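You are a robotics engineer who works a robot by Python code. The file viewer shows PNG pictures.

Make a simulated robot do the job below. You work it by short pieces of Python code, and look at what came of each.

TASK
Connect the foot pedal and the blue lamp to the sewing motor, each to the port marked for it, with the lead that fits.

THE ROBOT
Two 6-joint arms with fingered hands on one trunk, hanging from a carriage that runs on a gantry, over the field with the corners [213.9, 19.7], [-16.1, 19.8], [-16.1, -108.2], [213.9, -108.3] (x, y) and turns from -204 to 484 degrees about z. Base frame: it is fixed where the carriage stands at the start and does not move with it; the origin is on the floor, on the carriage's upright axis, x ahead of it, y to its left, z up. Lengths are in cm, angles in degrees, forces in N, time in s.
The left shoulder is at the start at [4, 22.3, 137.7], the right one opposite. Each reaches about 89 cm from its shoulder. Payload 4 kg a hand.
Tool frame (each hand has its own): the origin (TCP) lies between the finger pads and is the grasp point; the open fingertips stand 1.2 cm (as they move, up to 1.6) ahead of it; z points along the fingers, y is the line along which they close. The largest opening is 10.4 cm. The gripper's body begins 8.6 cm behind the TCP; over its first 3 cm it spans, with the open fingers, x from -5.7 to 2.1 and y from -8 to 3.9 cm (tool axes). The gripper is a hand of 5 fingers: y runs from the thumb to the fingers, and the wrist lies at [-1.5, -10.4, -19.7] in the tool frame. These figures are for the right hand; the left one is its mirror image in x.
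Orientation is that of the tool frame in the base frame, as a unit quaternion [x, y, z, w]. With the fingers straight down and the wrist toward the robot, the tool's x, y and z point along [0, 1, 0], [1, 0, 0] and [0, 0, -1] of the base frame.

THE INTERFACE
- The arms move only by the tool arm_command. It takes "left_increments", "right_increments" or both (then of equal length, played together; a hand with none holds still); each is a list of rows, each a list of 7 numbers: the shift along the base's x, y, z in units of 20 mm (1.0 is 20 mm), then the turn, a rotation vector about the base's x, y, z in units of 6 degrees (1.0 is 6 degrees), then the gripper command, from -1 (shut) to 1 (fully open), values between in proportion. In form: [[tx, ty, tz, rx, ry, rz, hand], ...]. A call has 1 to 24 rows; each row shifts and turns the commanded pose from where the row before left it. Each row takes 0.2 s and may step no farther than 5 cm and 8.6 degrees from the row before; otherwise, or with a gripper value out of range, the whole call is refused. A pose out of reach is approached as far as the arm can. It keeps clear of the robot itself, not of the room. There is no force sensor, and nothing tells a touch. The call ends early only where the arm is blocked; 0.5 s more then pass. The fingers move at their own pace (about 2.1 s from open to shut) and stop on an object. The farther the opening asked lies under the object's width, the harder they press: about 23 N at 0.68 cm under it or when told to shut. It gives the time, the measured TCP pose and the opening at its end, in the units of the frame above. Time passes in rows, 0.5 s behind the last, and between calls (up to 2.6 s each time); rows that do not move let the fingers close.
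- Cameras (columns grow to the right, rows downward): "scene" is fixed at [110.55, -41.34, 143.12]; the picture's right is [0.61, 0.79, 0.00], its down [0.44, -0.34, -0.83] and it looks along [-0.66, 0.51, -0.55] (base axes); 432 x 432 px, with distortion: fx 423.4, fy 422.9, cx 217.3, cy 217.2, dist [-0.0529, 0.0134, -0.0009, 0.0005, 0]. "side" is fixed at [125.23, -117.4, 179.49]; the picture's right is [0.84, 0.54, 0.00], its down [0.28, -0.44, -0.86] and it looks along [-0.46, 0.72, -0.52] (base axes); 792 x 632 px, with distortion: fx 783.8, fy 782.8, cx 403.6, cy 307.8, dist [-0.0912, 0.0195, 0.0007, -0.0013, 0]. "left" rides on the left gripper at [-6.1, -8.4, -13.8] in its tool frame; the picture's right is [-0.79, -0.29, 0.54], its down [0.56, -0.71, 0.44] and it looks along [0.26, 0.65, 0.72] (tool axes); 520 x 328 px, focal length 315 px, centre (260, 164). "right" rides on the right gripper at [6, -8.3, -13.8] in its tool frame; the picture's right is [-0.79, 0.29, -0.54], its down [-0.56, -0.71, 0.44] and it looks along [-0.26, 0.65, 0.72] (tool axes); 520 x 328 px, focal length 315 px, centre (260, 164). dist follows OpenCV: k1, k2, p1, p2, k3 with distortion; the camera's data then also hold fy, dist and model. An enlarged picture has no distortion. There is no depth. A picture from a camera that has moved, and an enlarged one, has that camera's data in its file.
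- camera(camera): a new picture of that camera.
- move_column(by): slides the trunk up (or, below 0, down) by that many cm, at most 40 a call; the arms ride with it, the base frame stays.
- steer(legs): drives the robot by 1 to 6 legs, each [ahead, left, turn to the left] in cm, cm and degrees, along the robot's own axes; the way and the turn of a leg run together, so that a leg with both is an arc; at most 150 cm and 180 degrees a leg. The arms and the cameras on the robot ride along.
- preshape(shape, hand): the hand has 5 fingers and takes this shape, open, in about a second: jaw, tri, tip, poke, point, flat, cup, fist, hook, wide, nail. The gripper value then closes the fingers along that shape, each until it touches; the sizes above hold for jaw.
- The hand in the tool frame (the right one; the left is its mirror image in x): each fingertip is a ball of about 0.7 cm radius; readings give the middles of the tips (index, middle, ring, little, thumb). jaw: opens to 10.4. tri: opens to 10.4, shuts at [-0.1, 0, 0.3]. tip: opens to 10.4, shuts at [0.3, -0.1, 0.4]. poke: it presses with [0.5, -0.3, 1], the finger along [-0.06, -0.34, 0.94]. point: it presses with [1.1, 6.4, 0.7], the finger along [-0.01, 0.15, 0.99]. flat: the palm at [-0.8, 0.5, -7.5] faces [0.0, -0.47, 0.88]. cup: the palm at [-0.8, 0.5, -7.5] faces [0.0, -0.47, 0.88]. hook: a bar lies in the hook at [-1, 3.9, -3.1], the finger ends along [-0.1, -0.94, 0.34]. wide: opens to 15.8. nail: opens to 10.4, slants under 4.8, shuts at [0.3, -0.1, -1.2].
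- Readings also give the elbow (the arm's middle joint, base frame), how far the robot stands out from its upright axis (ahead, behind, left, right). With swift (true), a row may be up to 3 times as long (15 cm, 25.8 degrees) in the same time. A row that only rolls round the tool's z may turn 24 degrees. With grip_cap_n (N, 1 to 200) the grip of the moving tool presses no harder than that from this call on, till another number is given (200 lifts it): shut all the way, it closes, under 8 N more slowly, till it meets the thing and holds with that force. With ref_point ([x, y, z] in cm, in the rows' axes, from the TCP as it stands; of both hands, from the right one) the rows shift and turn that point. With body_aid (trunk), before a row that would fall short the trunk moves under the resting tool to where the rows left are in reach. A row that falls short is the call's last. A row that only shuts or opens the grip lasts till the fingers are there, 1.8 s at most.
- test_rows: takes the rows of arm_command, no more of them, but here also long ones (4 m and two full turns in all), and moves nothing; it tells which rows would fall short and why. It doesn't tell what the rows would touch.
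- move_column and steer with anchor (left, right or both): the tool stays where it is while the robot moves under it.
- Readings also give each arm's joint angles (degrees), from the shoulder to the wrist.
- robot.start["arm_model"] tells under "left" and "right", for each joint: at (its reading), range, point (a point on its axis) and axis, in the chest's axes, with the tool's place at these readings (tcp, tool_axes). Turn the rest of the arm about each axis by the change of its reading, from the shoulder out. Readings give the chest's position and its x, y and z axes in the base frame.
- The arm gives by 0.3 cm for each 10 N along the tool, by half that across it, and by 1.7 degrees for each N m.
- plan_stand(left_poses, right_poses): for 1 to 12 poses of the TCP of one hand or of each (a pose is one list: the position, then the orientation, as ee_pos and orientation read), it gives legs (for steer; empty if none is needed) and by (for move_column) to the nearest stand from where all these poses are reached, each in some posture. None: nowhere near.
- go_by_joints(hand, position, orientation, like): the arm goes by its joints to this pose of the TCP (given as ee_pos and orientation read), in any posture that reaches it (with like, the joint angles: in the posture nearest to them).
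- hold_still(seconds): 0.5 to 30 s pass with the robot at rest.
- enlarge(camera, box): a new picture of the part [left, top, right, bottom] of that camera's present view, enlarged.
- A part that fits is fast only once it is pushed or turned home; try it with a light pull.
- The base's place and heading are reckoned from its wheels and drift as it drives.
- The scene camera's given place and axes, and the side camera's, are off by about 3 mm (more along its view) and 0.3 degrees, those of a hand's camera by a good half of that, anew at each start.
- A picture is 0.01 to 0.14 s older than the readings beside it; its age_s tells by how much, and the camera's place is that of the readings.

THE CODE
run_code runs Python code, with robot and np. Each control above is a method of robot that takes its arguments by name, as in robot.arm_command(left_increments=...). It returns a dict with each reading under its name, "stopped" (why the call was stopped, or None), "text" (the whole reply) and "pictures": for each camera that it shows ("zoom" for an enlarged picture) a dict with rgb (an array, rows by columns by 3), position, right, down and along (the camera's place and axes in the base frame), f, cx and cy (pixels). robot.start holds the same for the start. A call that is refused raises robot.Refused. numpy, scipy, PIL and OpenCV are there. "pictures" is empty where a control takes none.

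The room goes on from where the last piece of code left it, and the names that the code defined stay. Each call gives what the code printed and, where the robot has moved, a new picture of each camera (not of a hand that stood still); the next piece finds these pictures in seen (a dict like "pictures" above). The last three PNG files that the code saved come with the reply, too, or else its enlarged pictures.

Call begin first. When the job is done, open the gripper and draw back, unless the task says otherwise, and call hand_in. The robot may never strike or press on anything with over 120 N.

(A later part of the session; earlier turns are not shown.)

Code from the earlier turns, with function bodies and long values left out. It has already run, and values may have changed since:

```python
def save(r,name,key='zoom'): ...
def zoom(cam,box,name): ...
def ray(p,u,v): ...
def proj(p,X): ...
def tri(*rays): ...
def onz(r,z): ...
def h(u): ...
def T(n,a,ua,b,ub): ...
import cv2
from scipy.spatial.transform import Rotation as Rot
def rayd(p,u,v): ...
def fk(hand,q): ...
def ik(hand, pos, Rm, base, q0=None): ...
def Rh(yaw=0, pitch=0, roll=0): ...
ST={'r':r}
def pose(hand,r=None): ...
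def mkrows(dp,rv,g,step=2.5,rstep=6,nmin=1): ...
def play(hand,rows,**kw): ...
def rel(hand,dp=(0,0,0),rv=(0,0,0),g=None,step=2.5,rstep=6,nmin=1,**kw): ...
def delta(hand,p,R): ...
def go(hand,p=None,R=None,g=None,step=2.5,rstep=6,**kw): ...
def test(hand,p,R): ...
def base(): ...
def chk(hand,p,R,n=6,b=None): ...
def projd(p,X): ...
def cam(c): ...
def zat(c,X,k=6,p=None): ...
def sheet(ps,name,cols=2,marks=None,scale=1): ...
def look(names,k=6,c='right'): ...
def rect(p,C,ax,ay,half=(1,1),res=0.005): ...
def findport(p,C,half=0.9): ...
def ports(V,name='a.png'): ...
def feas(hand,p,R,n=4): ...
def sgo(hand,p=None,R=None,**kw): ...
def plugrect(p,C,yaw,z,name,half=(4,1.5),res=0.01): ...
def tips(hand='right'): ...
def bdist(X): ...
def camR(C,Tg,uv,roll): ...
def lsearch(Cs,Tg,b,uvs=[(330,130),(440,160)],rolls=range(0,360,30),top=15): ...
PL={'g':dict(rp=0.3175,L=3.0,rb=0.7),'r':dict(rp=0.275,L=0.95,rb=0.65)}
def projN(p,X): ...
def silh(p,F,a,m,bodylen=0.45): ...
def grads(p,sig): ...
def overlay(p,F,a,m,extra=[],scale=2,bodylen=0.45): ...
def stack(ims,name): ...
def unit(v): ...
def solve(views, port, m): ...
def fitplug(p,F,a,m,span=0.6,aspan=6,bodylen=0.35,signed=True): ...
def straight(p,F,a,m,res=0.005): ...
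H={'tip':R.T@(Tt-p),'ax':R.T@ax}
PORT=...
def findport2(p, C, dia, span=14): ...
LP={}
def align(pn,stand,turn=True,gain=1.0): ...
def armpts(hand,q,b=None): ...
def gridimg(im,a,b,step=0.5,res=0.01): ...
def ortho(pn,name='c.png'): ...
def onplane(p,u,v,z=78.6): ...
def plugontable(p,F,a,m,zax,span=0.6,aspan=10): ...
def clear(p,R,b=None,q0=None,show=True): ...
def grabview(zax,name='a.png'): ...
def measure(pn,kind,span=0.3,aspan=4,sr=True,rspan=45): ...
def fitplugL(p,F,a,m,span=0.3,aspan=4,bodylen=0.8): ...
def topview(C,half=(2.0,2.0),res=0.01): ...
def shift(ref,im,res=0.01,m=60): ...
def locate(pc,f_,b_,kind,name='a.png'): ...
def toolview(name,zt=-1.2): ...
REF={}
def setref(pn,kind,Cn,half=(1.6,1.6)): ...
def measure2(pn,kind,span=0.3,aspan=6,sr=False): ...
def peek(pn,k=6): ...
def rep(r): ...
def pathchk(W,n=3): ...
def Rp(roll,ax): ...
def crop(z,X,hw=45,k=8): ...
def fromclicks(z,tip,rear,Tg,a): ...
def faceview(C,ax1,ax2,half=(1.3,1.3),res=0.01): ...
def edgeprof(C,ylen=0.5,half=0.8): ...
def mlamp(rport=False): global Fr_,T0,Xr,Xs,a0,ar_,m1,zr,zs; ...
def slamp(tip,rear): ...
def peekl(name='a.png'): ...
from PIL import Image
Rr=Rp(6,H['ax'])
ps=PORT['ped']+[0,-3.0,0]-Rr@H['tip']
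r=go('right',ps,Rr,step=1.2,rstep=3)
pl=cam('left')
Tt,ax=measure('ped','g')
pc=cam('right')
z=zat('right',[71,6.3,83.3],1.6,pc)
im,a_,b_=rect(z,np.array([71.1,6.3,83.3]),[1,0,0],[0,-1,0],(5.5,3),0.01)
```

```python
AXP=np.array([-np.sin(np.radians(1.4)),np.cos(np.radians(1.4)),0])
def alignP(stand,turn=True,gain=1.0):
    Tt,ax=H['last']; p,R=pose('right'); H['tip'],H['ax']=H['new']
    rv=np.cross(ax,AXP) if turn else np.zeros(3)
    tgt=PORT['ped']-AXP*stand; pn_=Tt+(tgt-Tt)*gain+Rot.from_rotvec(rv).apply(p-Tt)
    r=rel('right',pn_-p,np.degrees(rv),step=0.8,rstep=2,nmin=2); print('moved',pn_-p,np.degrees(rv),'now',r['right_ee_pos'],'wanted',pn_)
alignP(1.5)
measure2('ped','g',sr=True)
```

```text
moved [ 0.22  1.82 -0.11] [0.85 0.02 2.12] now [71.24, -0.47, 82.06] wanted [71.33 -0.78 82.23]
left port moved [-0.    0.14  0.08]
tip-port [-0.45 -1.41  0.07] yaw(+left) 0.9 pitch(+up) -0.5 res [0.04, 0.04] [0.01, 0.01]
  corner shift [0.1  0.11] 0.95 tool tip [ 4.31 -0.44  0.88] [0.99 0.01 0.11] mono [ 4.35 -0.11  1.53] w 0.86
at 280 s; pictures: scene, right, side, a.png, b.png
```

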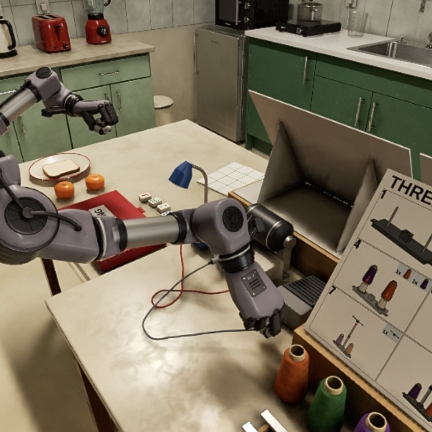

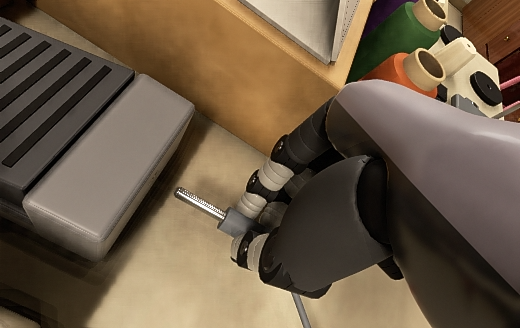

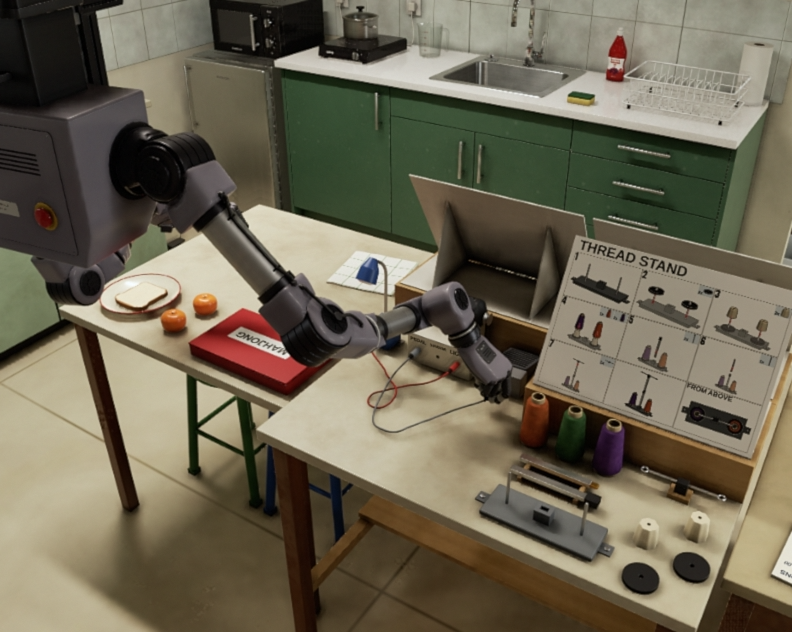

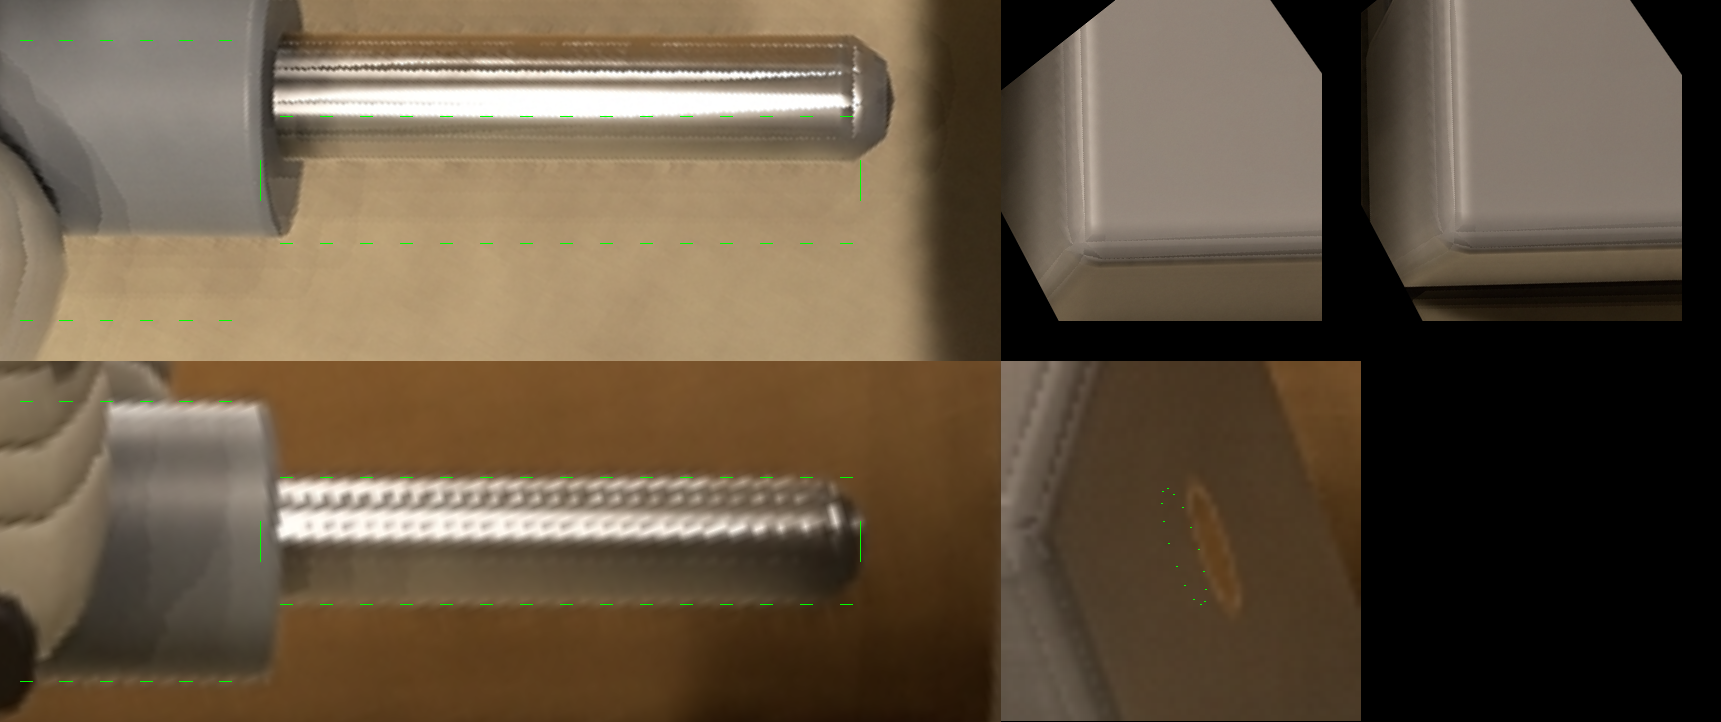

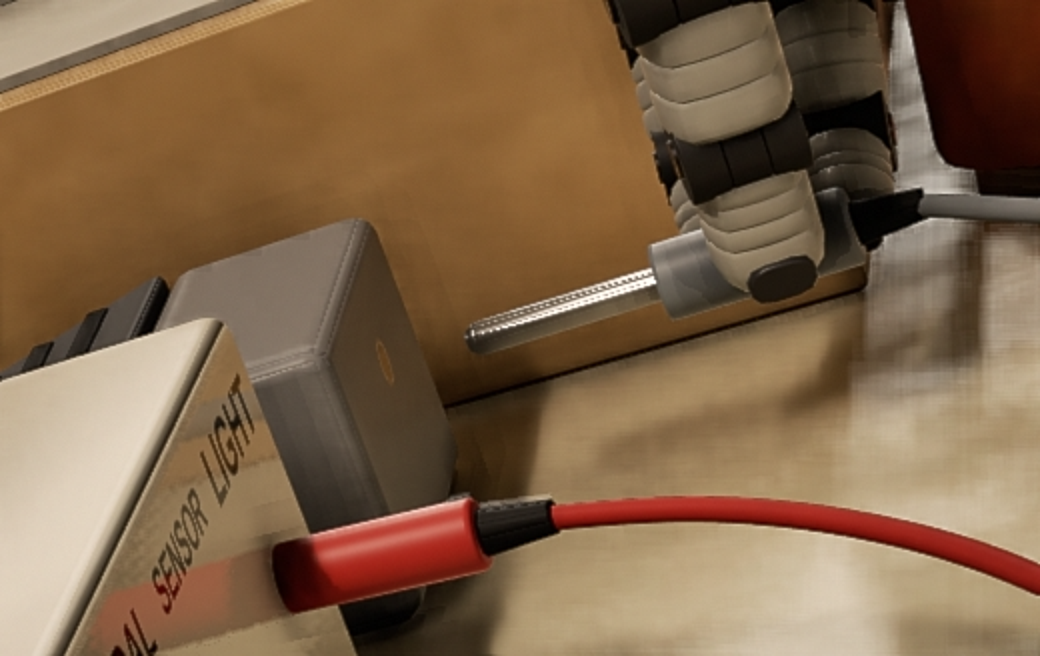

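```python
PLF=cam('left')
def zl_frozen(X,k=6):
    z=zat('left',X,k,PLF)
    for key in ('position','right','down','along'): z[key]=PLF[key]
    return z
zl=zl_frozen(LP['ped']+[0,-1.5,0]); 
pn_=cam('left'); zt=zat('left',LP['ped']+[0,-1.5,0],6,pn_); print([np.allclose(zt[k],pn_[k],atol=2e-3) for k in ('position','right','down','along')])
def portL(z,C):
    im=z['rgb'].astype(float); s=im[...,0]-im[...,2]   # orange reflection in the socket
    u,v=proj(z,C); u=int(round(u)); v=int(round(v)); w=s[v-22:v+23,u-12:u+13]
    w=cv2.GaussianBlur(w,(0,0),0.7); th=(np.median(w)+w.max())/2; m=(w>th)
    n,lab=cv2.connectedComponents(m.astype('u1')); k=min(range(1,n),key=lambda k:-(lab==k).sum())
    ys,xs=np.nonzero(lab==k); uv=np.array([xs.mean()+u-12,ys.mean()+v-22]); o_,d=ray(z,*uv)
    print('port px',uv,len(xs),np.ptp(ys)); return o_+d*np.linalg.norm(C-o_)
LP['ped']=portL(zl,LP['ped']); print(LP['ped'])
def measure3(span=0.12,aspan=2,spanL=0.3):
    pn='ped'; m=PL['g']; port=PORT[pn]; rf=REF[pn]
    p,R=pose('right'); T0=p+R@H['tip']; a0=R@H['ax']; F0=T0-a0*m['L']
    im=topview(rf['C'],rf['half']); s,sc_=shift(rf['im'],im); Xr=rf['Xr']+np.r_[s,0]
    pc=cam('right'); zr=zat('right',F0+a0*m['L']*0.2,4,pc); zl=zl_frozen(LP[pn]+[0,-1.5,0]); Xl=LP[pn]
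    Fr_,ar_=fitplug(zr,F0,a0,m,span=span,aspan=aspan,signed=False,bodylen=0.35); Fl_,al_=fitplugL(zl,F0+Xl-port,a0,m,span=spanL,aspan=3)
    Tt,ax=solve([(zr['position'],Fr_,ar_,Xr),(zl['position'],Fl_,al_,Xl)],port,m)
    print('  corner shift',s,round(float(sc_),2),'tool tip',R.T@(Tt-p),R.T@ax,'mono',R.T@(Fr_+m['L']*ar_-p),'w',ST['r']['right_gripper_width'])
    s1,s2=straight(zr,Fr_,ar_,m),straight(zl,Fl_,al_,m)
    S=Image.new('RGB',(s1.width+720,722)); S.paste(s1,(0,0)); S.paste(s2,(0,361)); S.paste(Image.fromarray(rf['im']),(s1.width,0)); S.paste(Image.fromarray(im),(s1.width+360,0)); S.save('a.png')
    sheet([zl],'b.png',scale=2,marks=[[Xl-AXP*t for t in (0,0.5,1,2,3,4)]])
    H['last']=(Tt,ax); H['new']=(R.T@(Tt-p),R.T@ax); H['zr']=zr; H['zl']=zl
print(H['tip'],H['ax'])
measure3()
```

```text
[True, True, True, True]
port px [210.08 175.24] 86 20
[71.03  5.31 81.37]
[ 4.5  -0.01  1.11] [0.99 0.   0.1 ]
tip-port [ 0.04 -1.38 -0.07] yaw(+left) 1.3 pitch(+up) -0.3 res [0.1, 0.1] [0.04, 0.04]
  corner shift [0.1  0.11] 0.95 tool tip [4.31 0.06 0.97] [0.99 0.   0.11] mono [4.3  0.4  1.58] w 0.86
at 280 s; pictures: a.png, b.png
```

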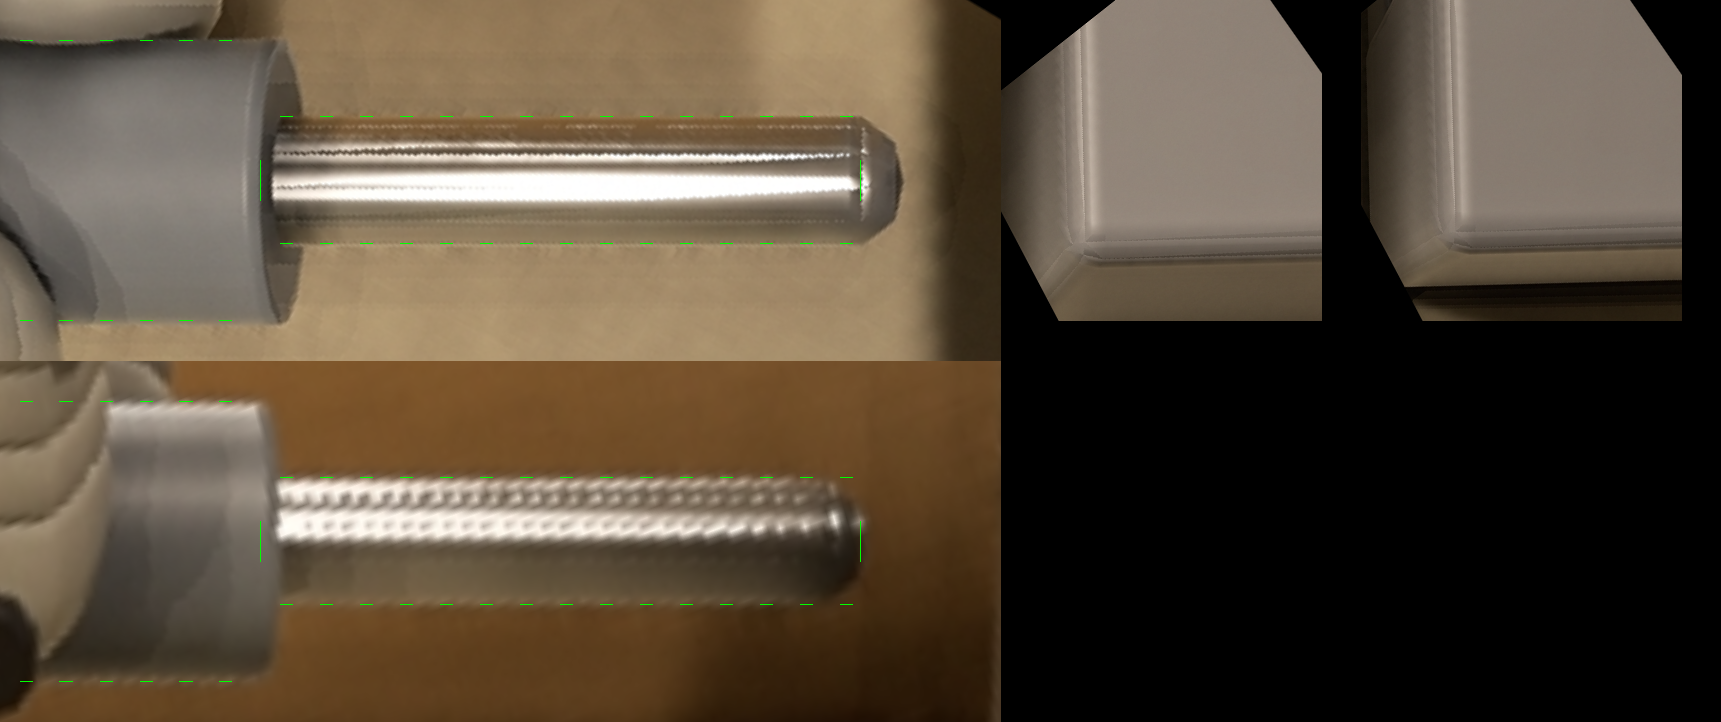

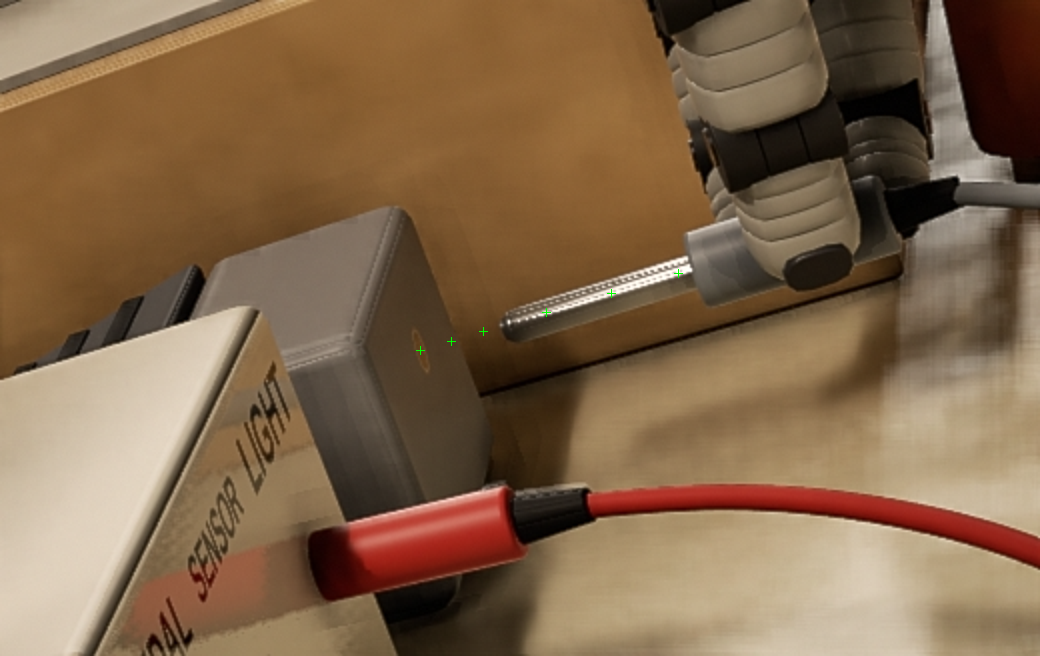

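```python
r=rel('right',AXP*0.95+[0,0,0.06],(0.2,0,0),step=0.4,nmin=2); rep(r)
measure3()
```

```text
[71.12, 0.42, 82.08] [0.62, 1.17, 0.47] [-0.04, -1.09, 0.17] 0.86
tip-port [-0.34 -0.45  0.11] yaw(+left) 1.7 pitch(+up) 0.1 res [0.05, 0.05] [0.05, 0.05]
  corner shift [0.06 0.05] 0.92 tool tip [ 4.38 -0.21  0.84] [ 1.   -0.01  0.1 ] mono [ 4.41 -0.2   0.97] w 0.86
at 281 s; pictures: scene, right, side, a.png, b.png
```

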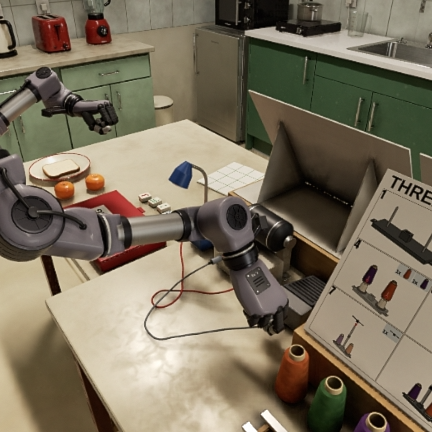

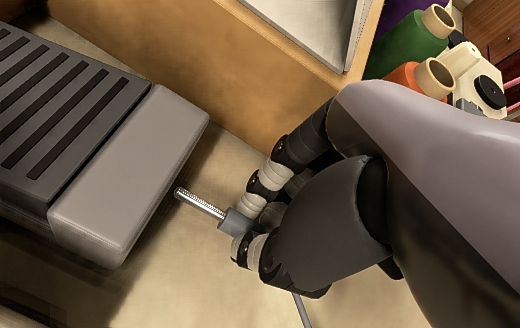

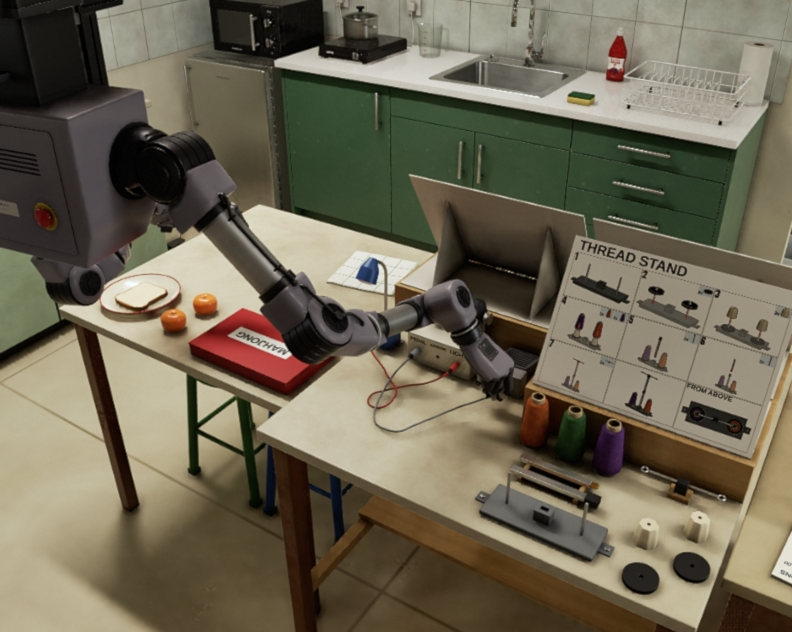

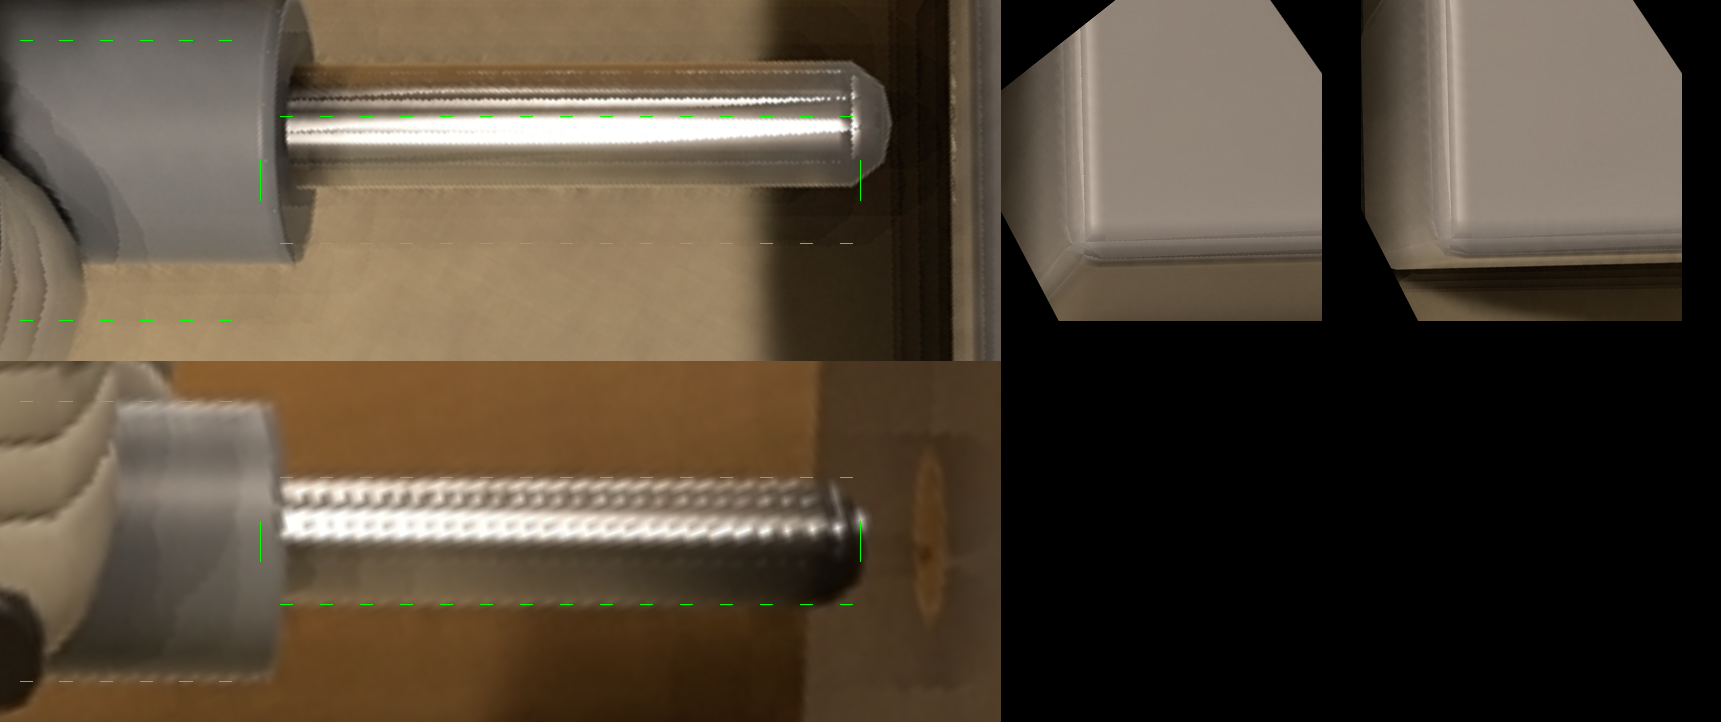

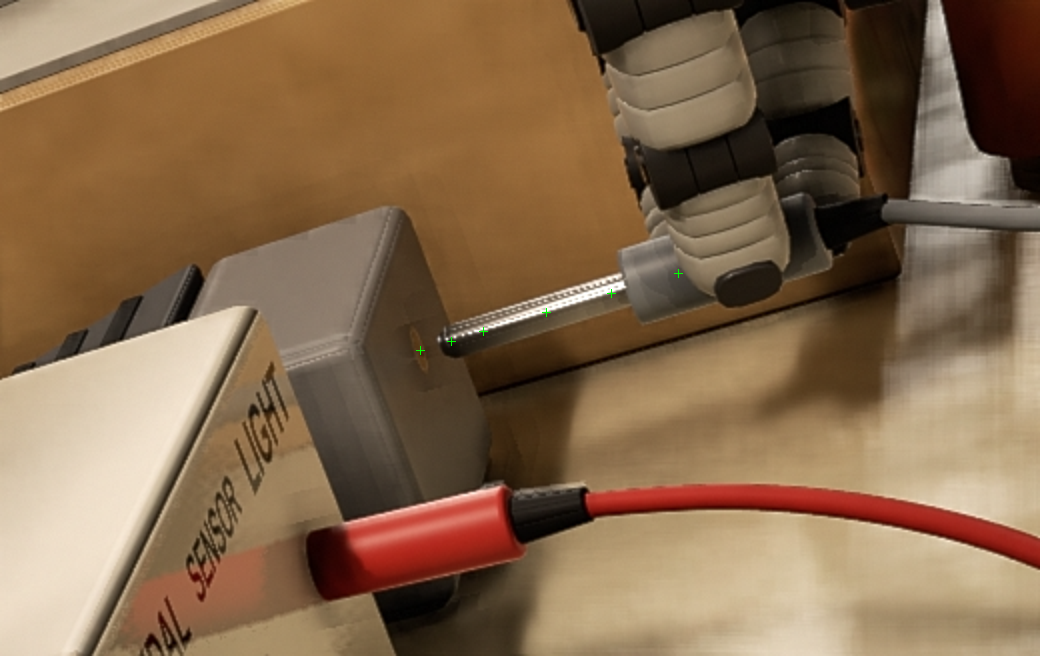

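```python
def peek3(name='a.png'):
    port=PORT['ped']; pc=cam('right'); p,R=pose('right')
    H['zr']=zat('right',p+R@(H['tip']*[0.6,0.6,1]),3,pc); H['zl']=zl_frozen(LP['ped']+[0,-1.5,0])
    ay=np.array([-AXP[1],AXP[0],0])
    i1,A,B=rect(H['zr'],port-AXP*2,-AXP,ay,(3,1.6),0.006); i1=gridimg(i1,A,B,res=0.006)
    z=H['zl']; v=unit(LP['ped']-z['position']); n=unit(np.cross(AXP,v)); n*=-np.sign(n[2])
    i2,A,B=rect(z,LP['ped']-AXP*2,-AXP,n,(3,1.2),0.006); i2=gridimg(i2,A,B,res=0.006)
    stack([i1,i2],name)
    im=topview(REF['ped']['C'],REF['ped']['half']); print('corner',shift(REF['ped']['im'],im))
peek3('b.png')
r=rel('right',AXP*1.3+[-0.02,0,0],step=0.25); rep(r)
peek3()
```

```text
corner (array([0.06, 0.05]), np.float32(0.9225165))
[71.15, 1.69, 82.21] [0.62, 1.17, 0.47] [-0.04, -1.09, 0.17] 0.86
corner (array([0.08, 0.15]), np.float32(0.89761084))
at 282 s; pictures: scene, right, side, b.png, a.png
```

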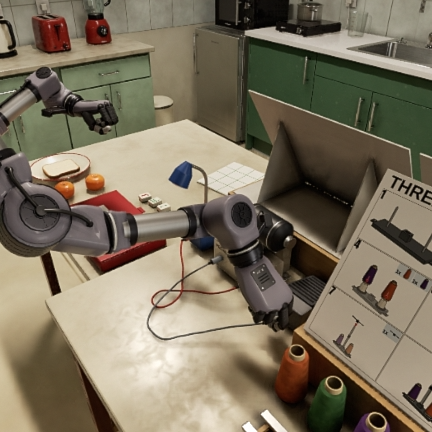

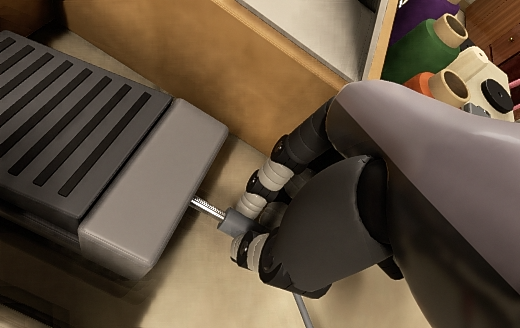

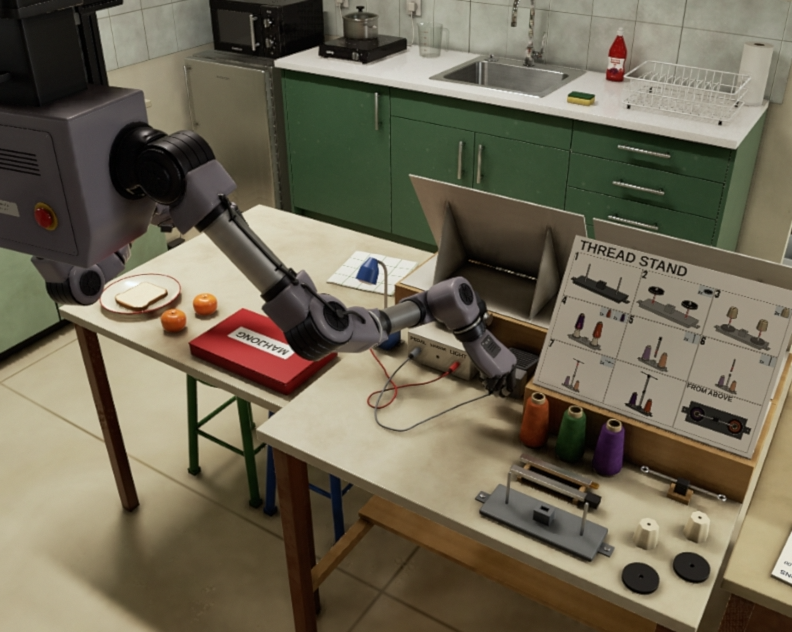

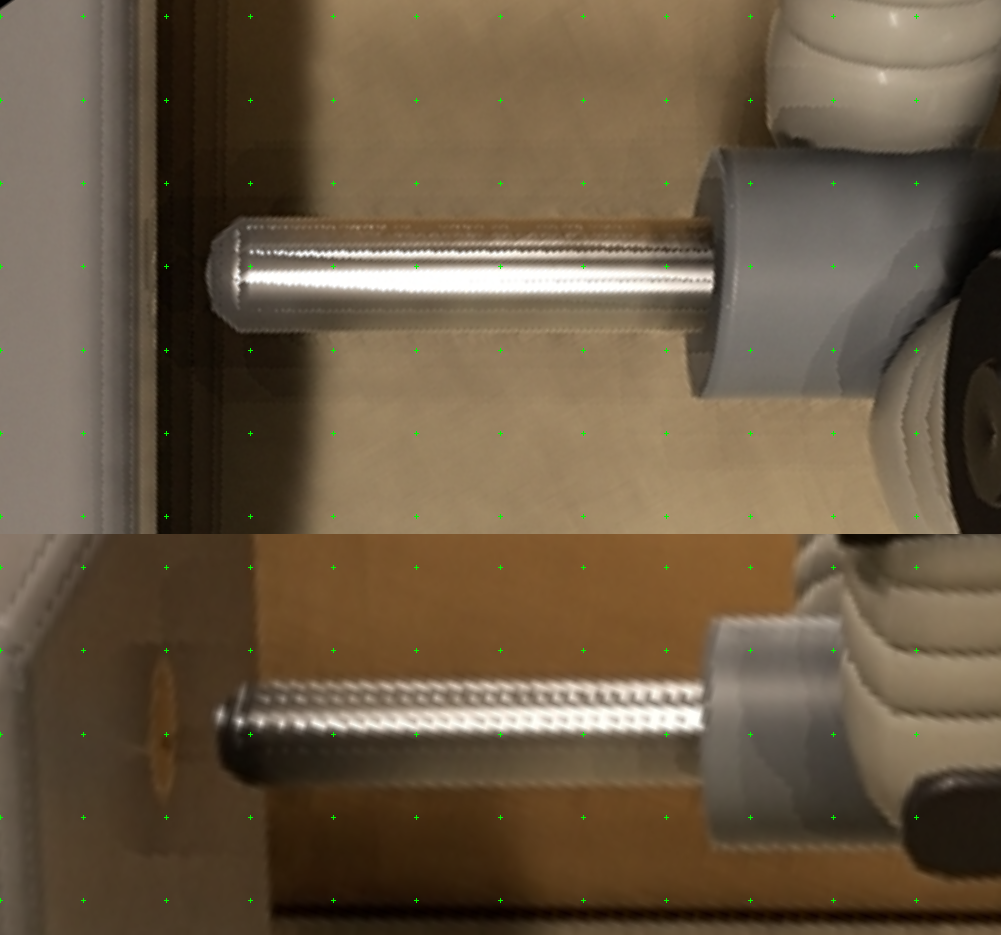

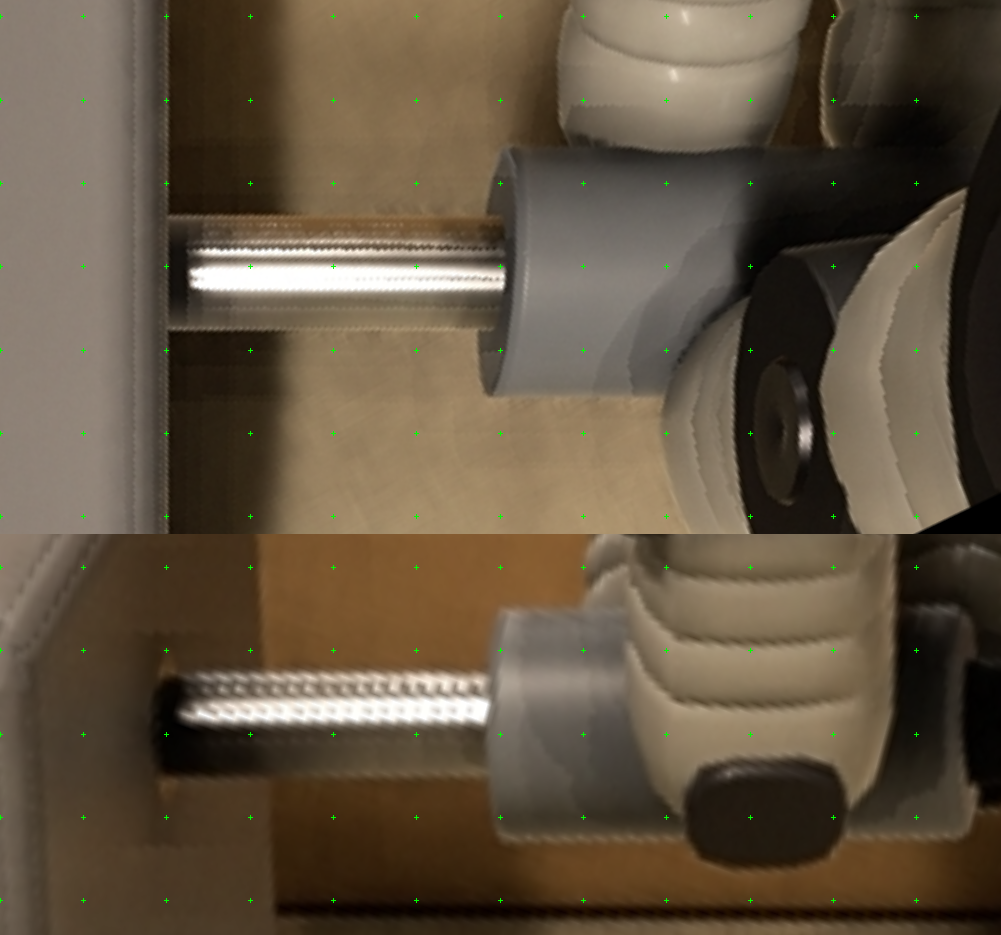

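```python
r=rel('right',AXP*1.3+[0,0,-0.02],step=0.25); rep(r)
peek3()
```

```text
[71.06, 2.83, 82.11] [0.62, 1.17, 0.47] [-0.04, -1.09, 0.17] 0.87
corner (array([0.07, 0.48]), np.float32(0.86947525))
at 284 s; pictures: scene, right, side, a.png
```

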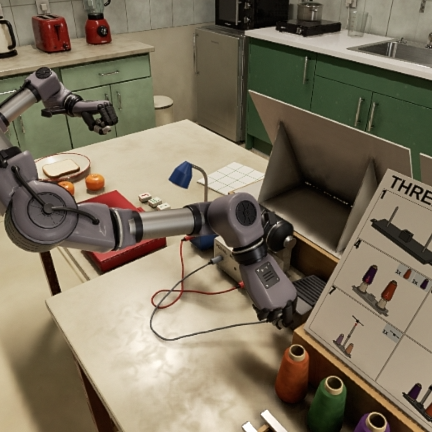

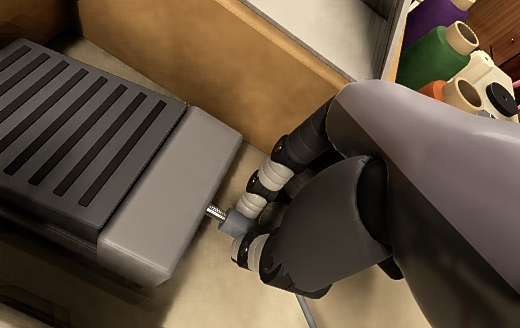

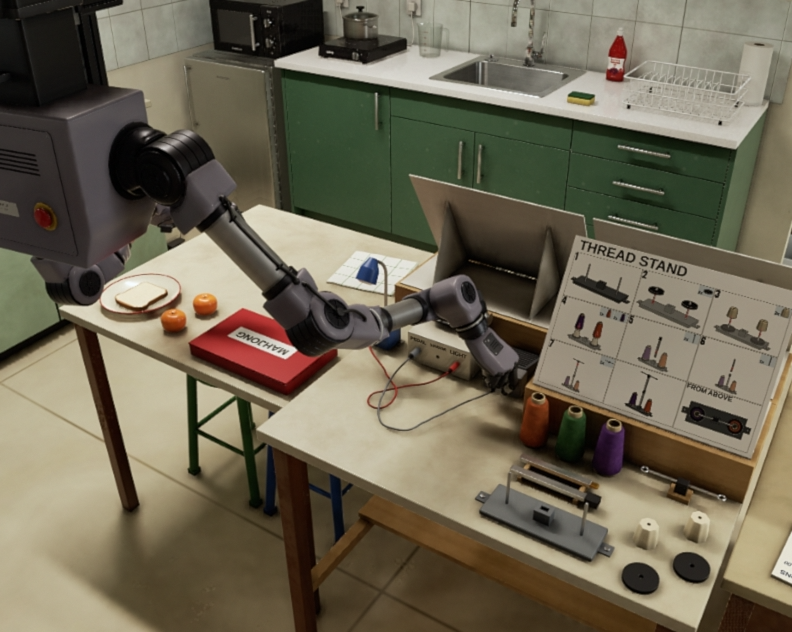

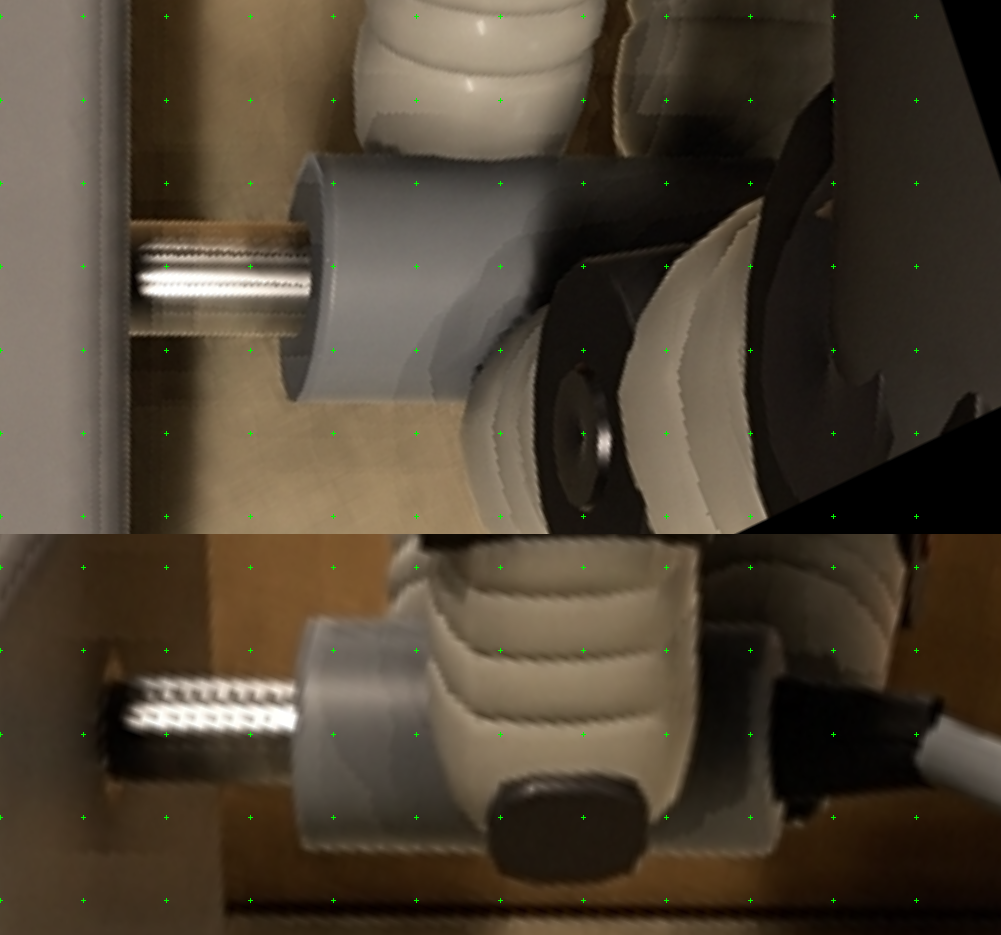

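```python
pc=cam('right')
z1=zat('right',[71,13,81],1.5,pc)
sheet([pc,z1,zat('side',[71,14,81],6),zat('scene',[71,14,81],5)],'a.png')
im,a_,b_=rect(pc,np.array([71.1,12,77.95]),[1,0,0],[0,-1,0],(12,10),0.025); gridimg(im,a_,b_,res=0.025).save('b.png') if False else Image.fromarray(im).save('b.png')
pl=cam('left'); sheet([pl],'c.png',scale=2)
```

```text
at 284 s; pictures: a.png, b.png, c.png
```

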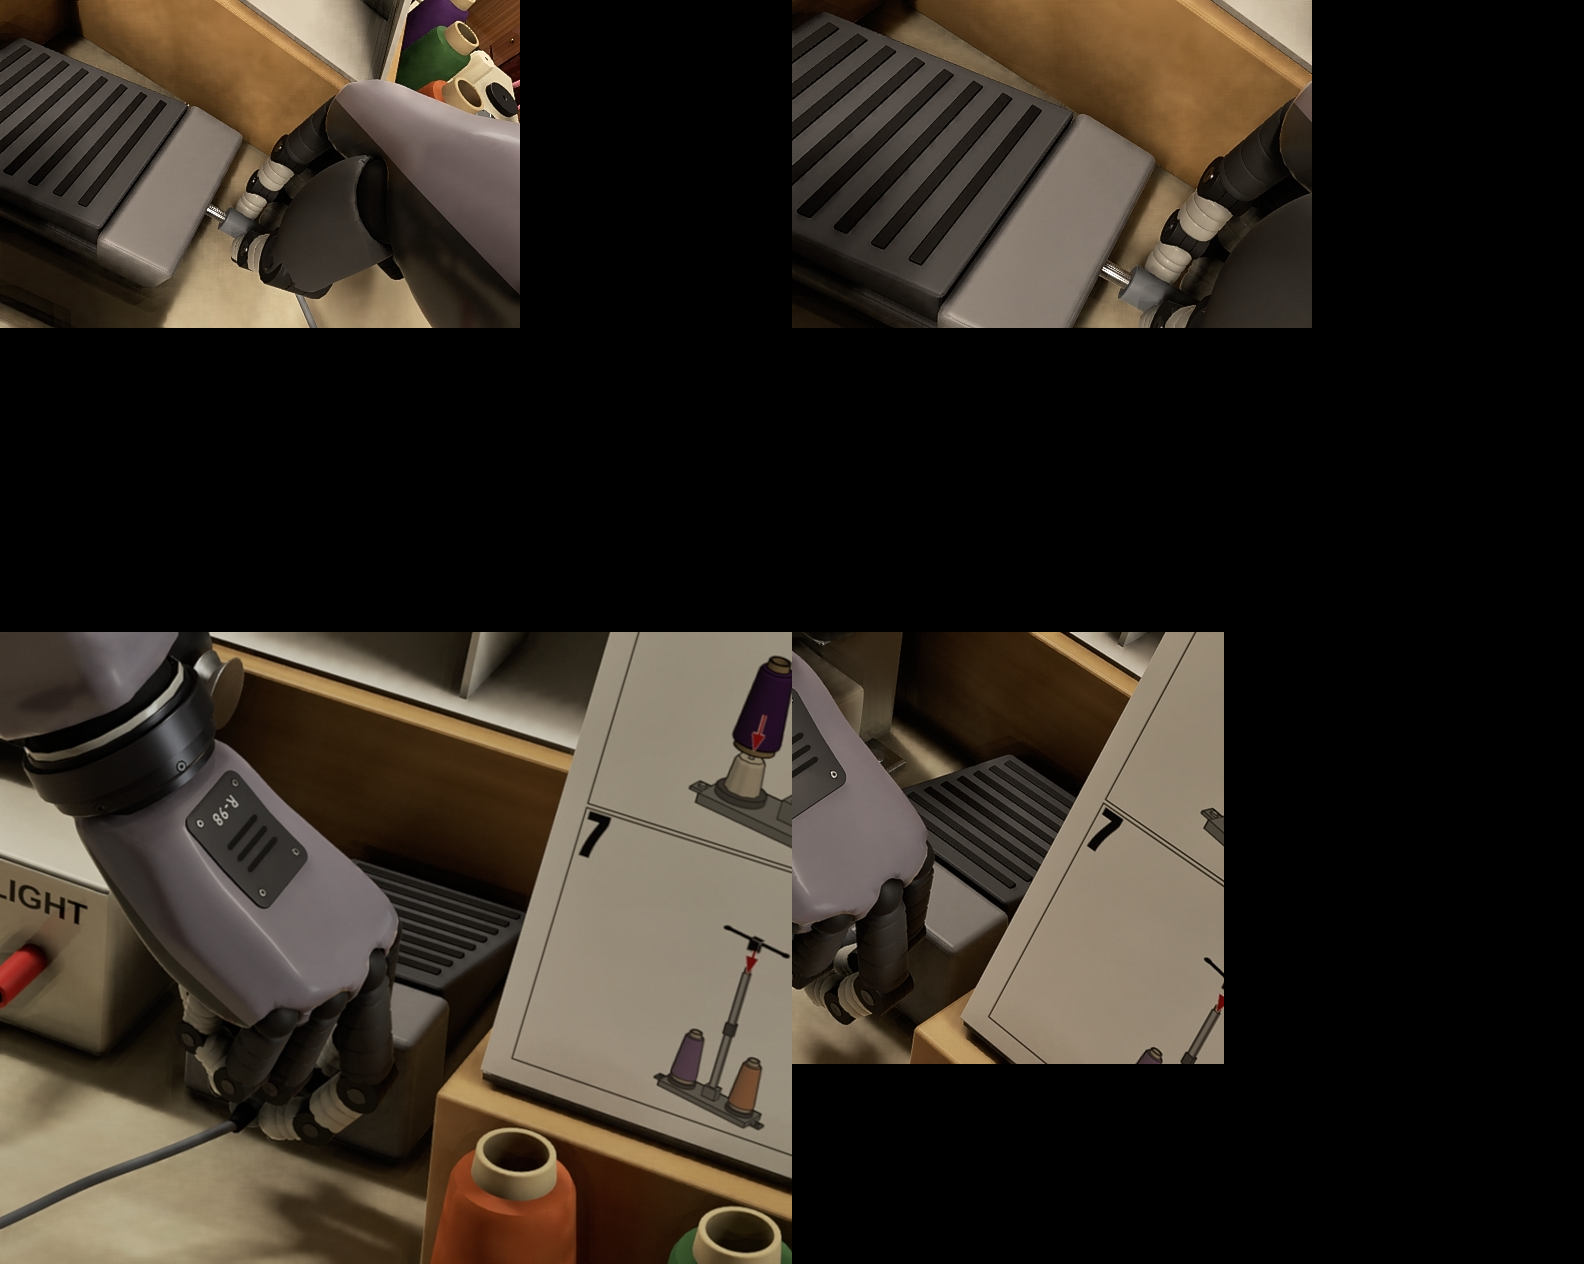

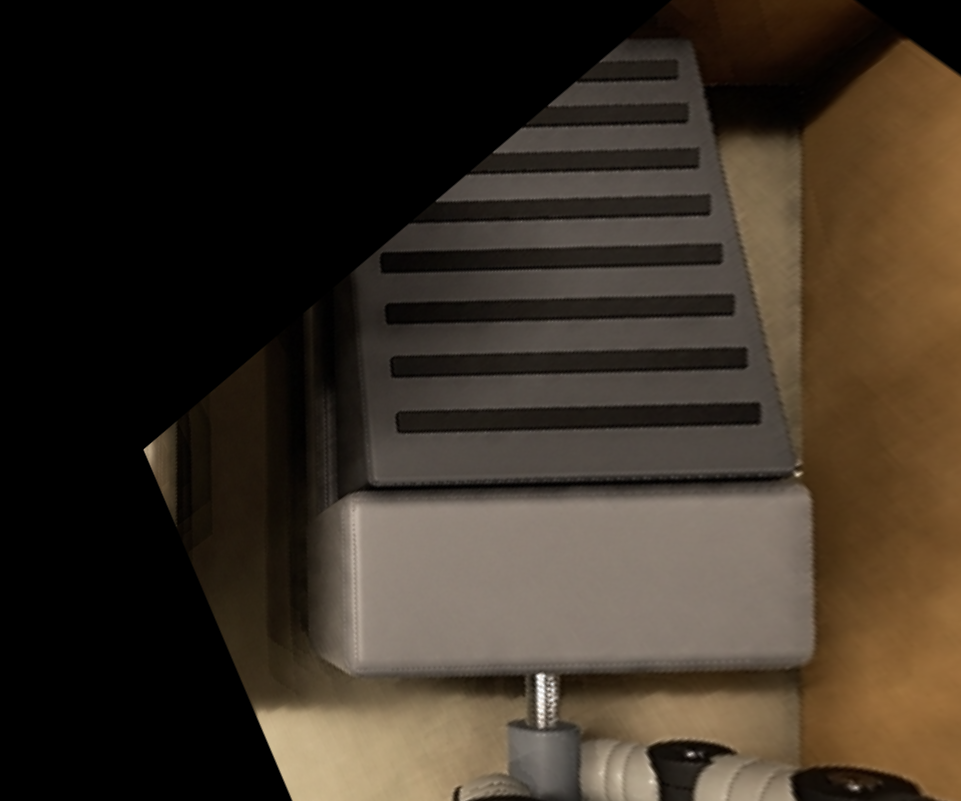

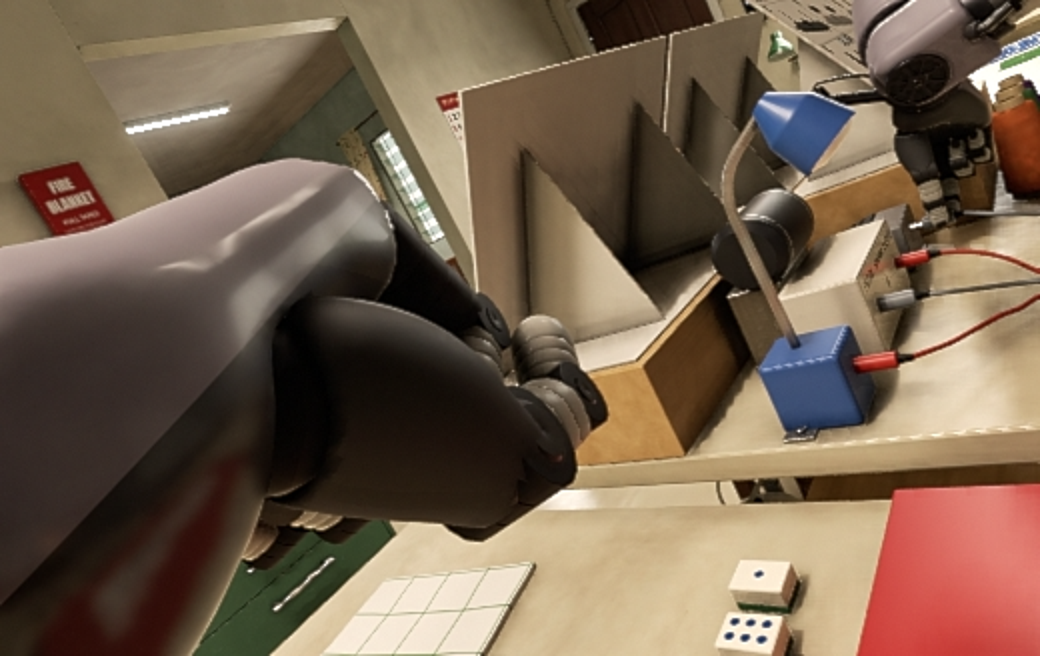

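```python
pc=cam('right'); print(pc['position'])
zr=zat('right',[75.2,19,79],5,pc); zs=zat('scene',[67.5,18.5,79],8,cam('scene'))
def br(z,g=0.55):
    z=dict(z); z['rgb']=(255*(z['rgb']/255.)**g).astype('u1'); return z
sheet([br(zr),br(zs)],'a.png',scale=1.6)
H['zrr']=zr;H['zss']=zs
```

```text
[64.09  7.25 97.32]
at 284 s; pictures: a.png
```

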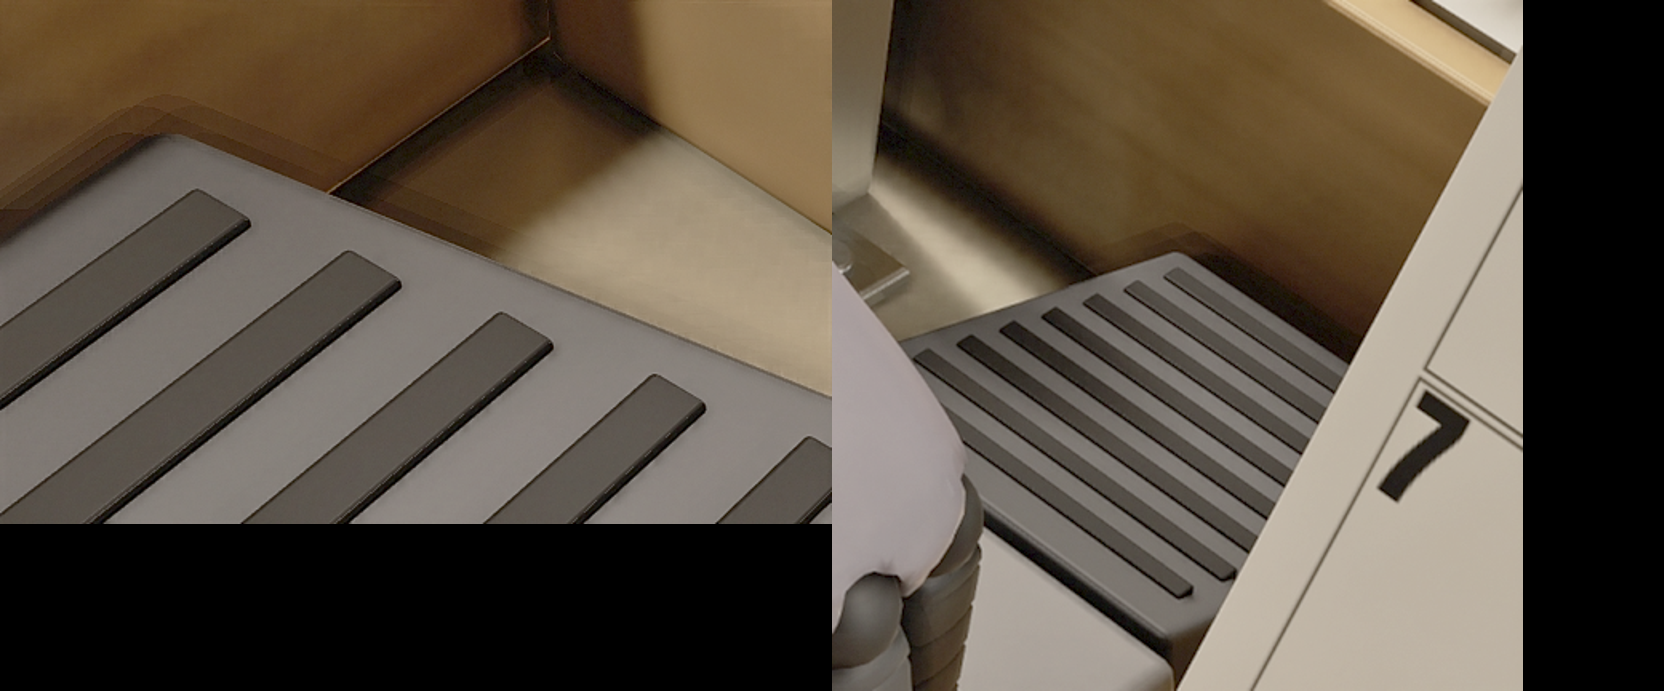

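```python
zr,zs=H['zrr'],H['zss']
# block foot line on the table
for px in [(332,192),(547,40)]: print('block foot R',onplane(zr,px[0]/1.6,px[1]/1.6,77.95))
for px in [(890-832,135),(1090-832,272)]: print('block foot S',onplane(zs,px[0]/1.6,px[1]/1.6,77.95))
o,d=ray(zr,168/1.6,133/1.6)
for x in (74.6,74.8,75.0): print('rear right corner if x=',x,o+d*(x-o[0])/d[0])
o,d=ray(zs,(1178-832)/1.6,252/1.6)
for x in (66.6,66.9,67.2): print('rear left corner if x=',x,o+d*(x-o[0])/d[0])
# rear edge line in both views
def plane(z,p1,p2):
    o,d1=ray(z,*p1); _,d2=ray(z,*p2); n=unit(np.cross(d1,d2)); return n,n@o
n1,c1=plane(zr,(150/1.6,135/1.6),(0,238/1.6)); n2,c2=plane(zs,((1185-832)/1.6,253/1.6),((1345-832)/1.6,362/1.6))
print('edge at x=71',np.linalg.solve(np.array([n1,n2,[1,0,0]]),[c1,c2,71]))
```

```text
block foot R [76.68 19.84 77.95]
block foot R [79.23 19.85 77.95]
block foot S [59.53 19.61 77.95]
block foot S [64.46 19.72 77.95]
rear right corner if x= 74.6 [74.6  19.03 80.68]
rear right corner if x= 74.8 [74.8  19.25 80.37]
rear right corner if x= 75.0 [75.   19.47 80.05]
rear left corner if x= 66.6 [66.6  19.29 80.15]
rear left corner if x= 66.9 [66.9  18.88 80.58]
rear left corner if x= 67.2 [67.2  18.46 81.01]
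edge at x=71 [71.   19.16 80.43]
at 284 s; pictures: none, as the robot has not moved
```

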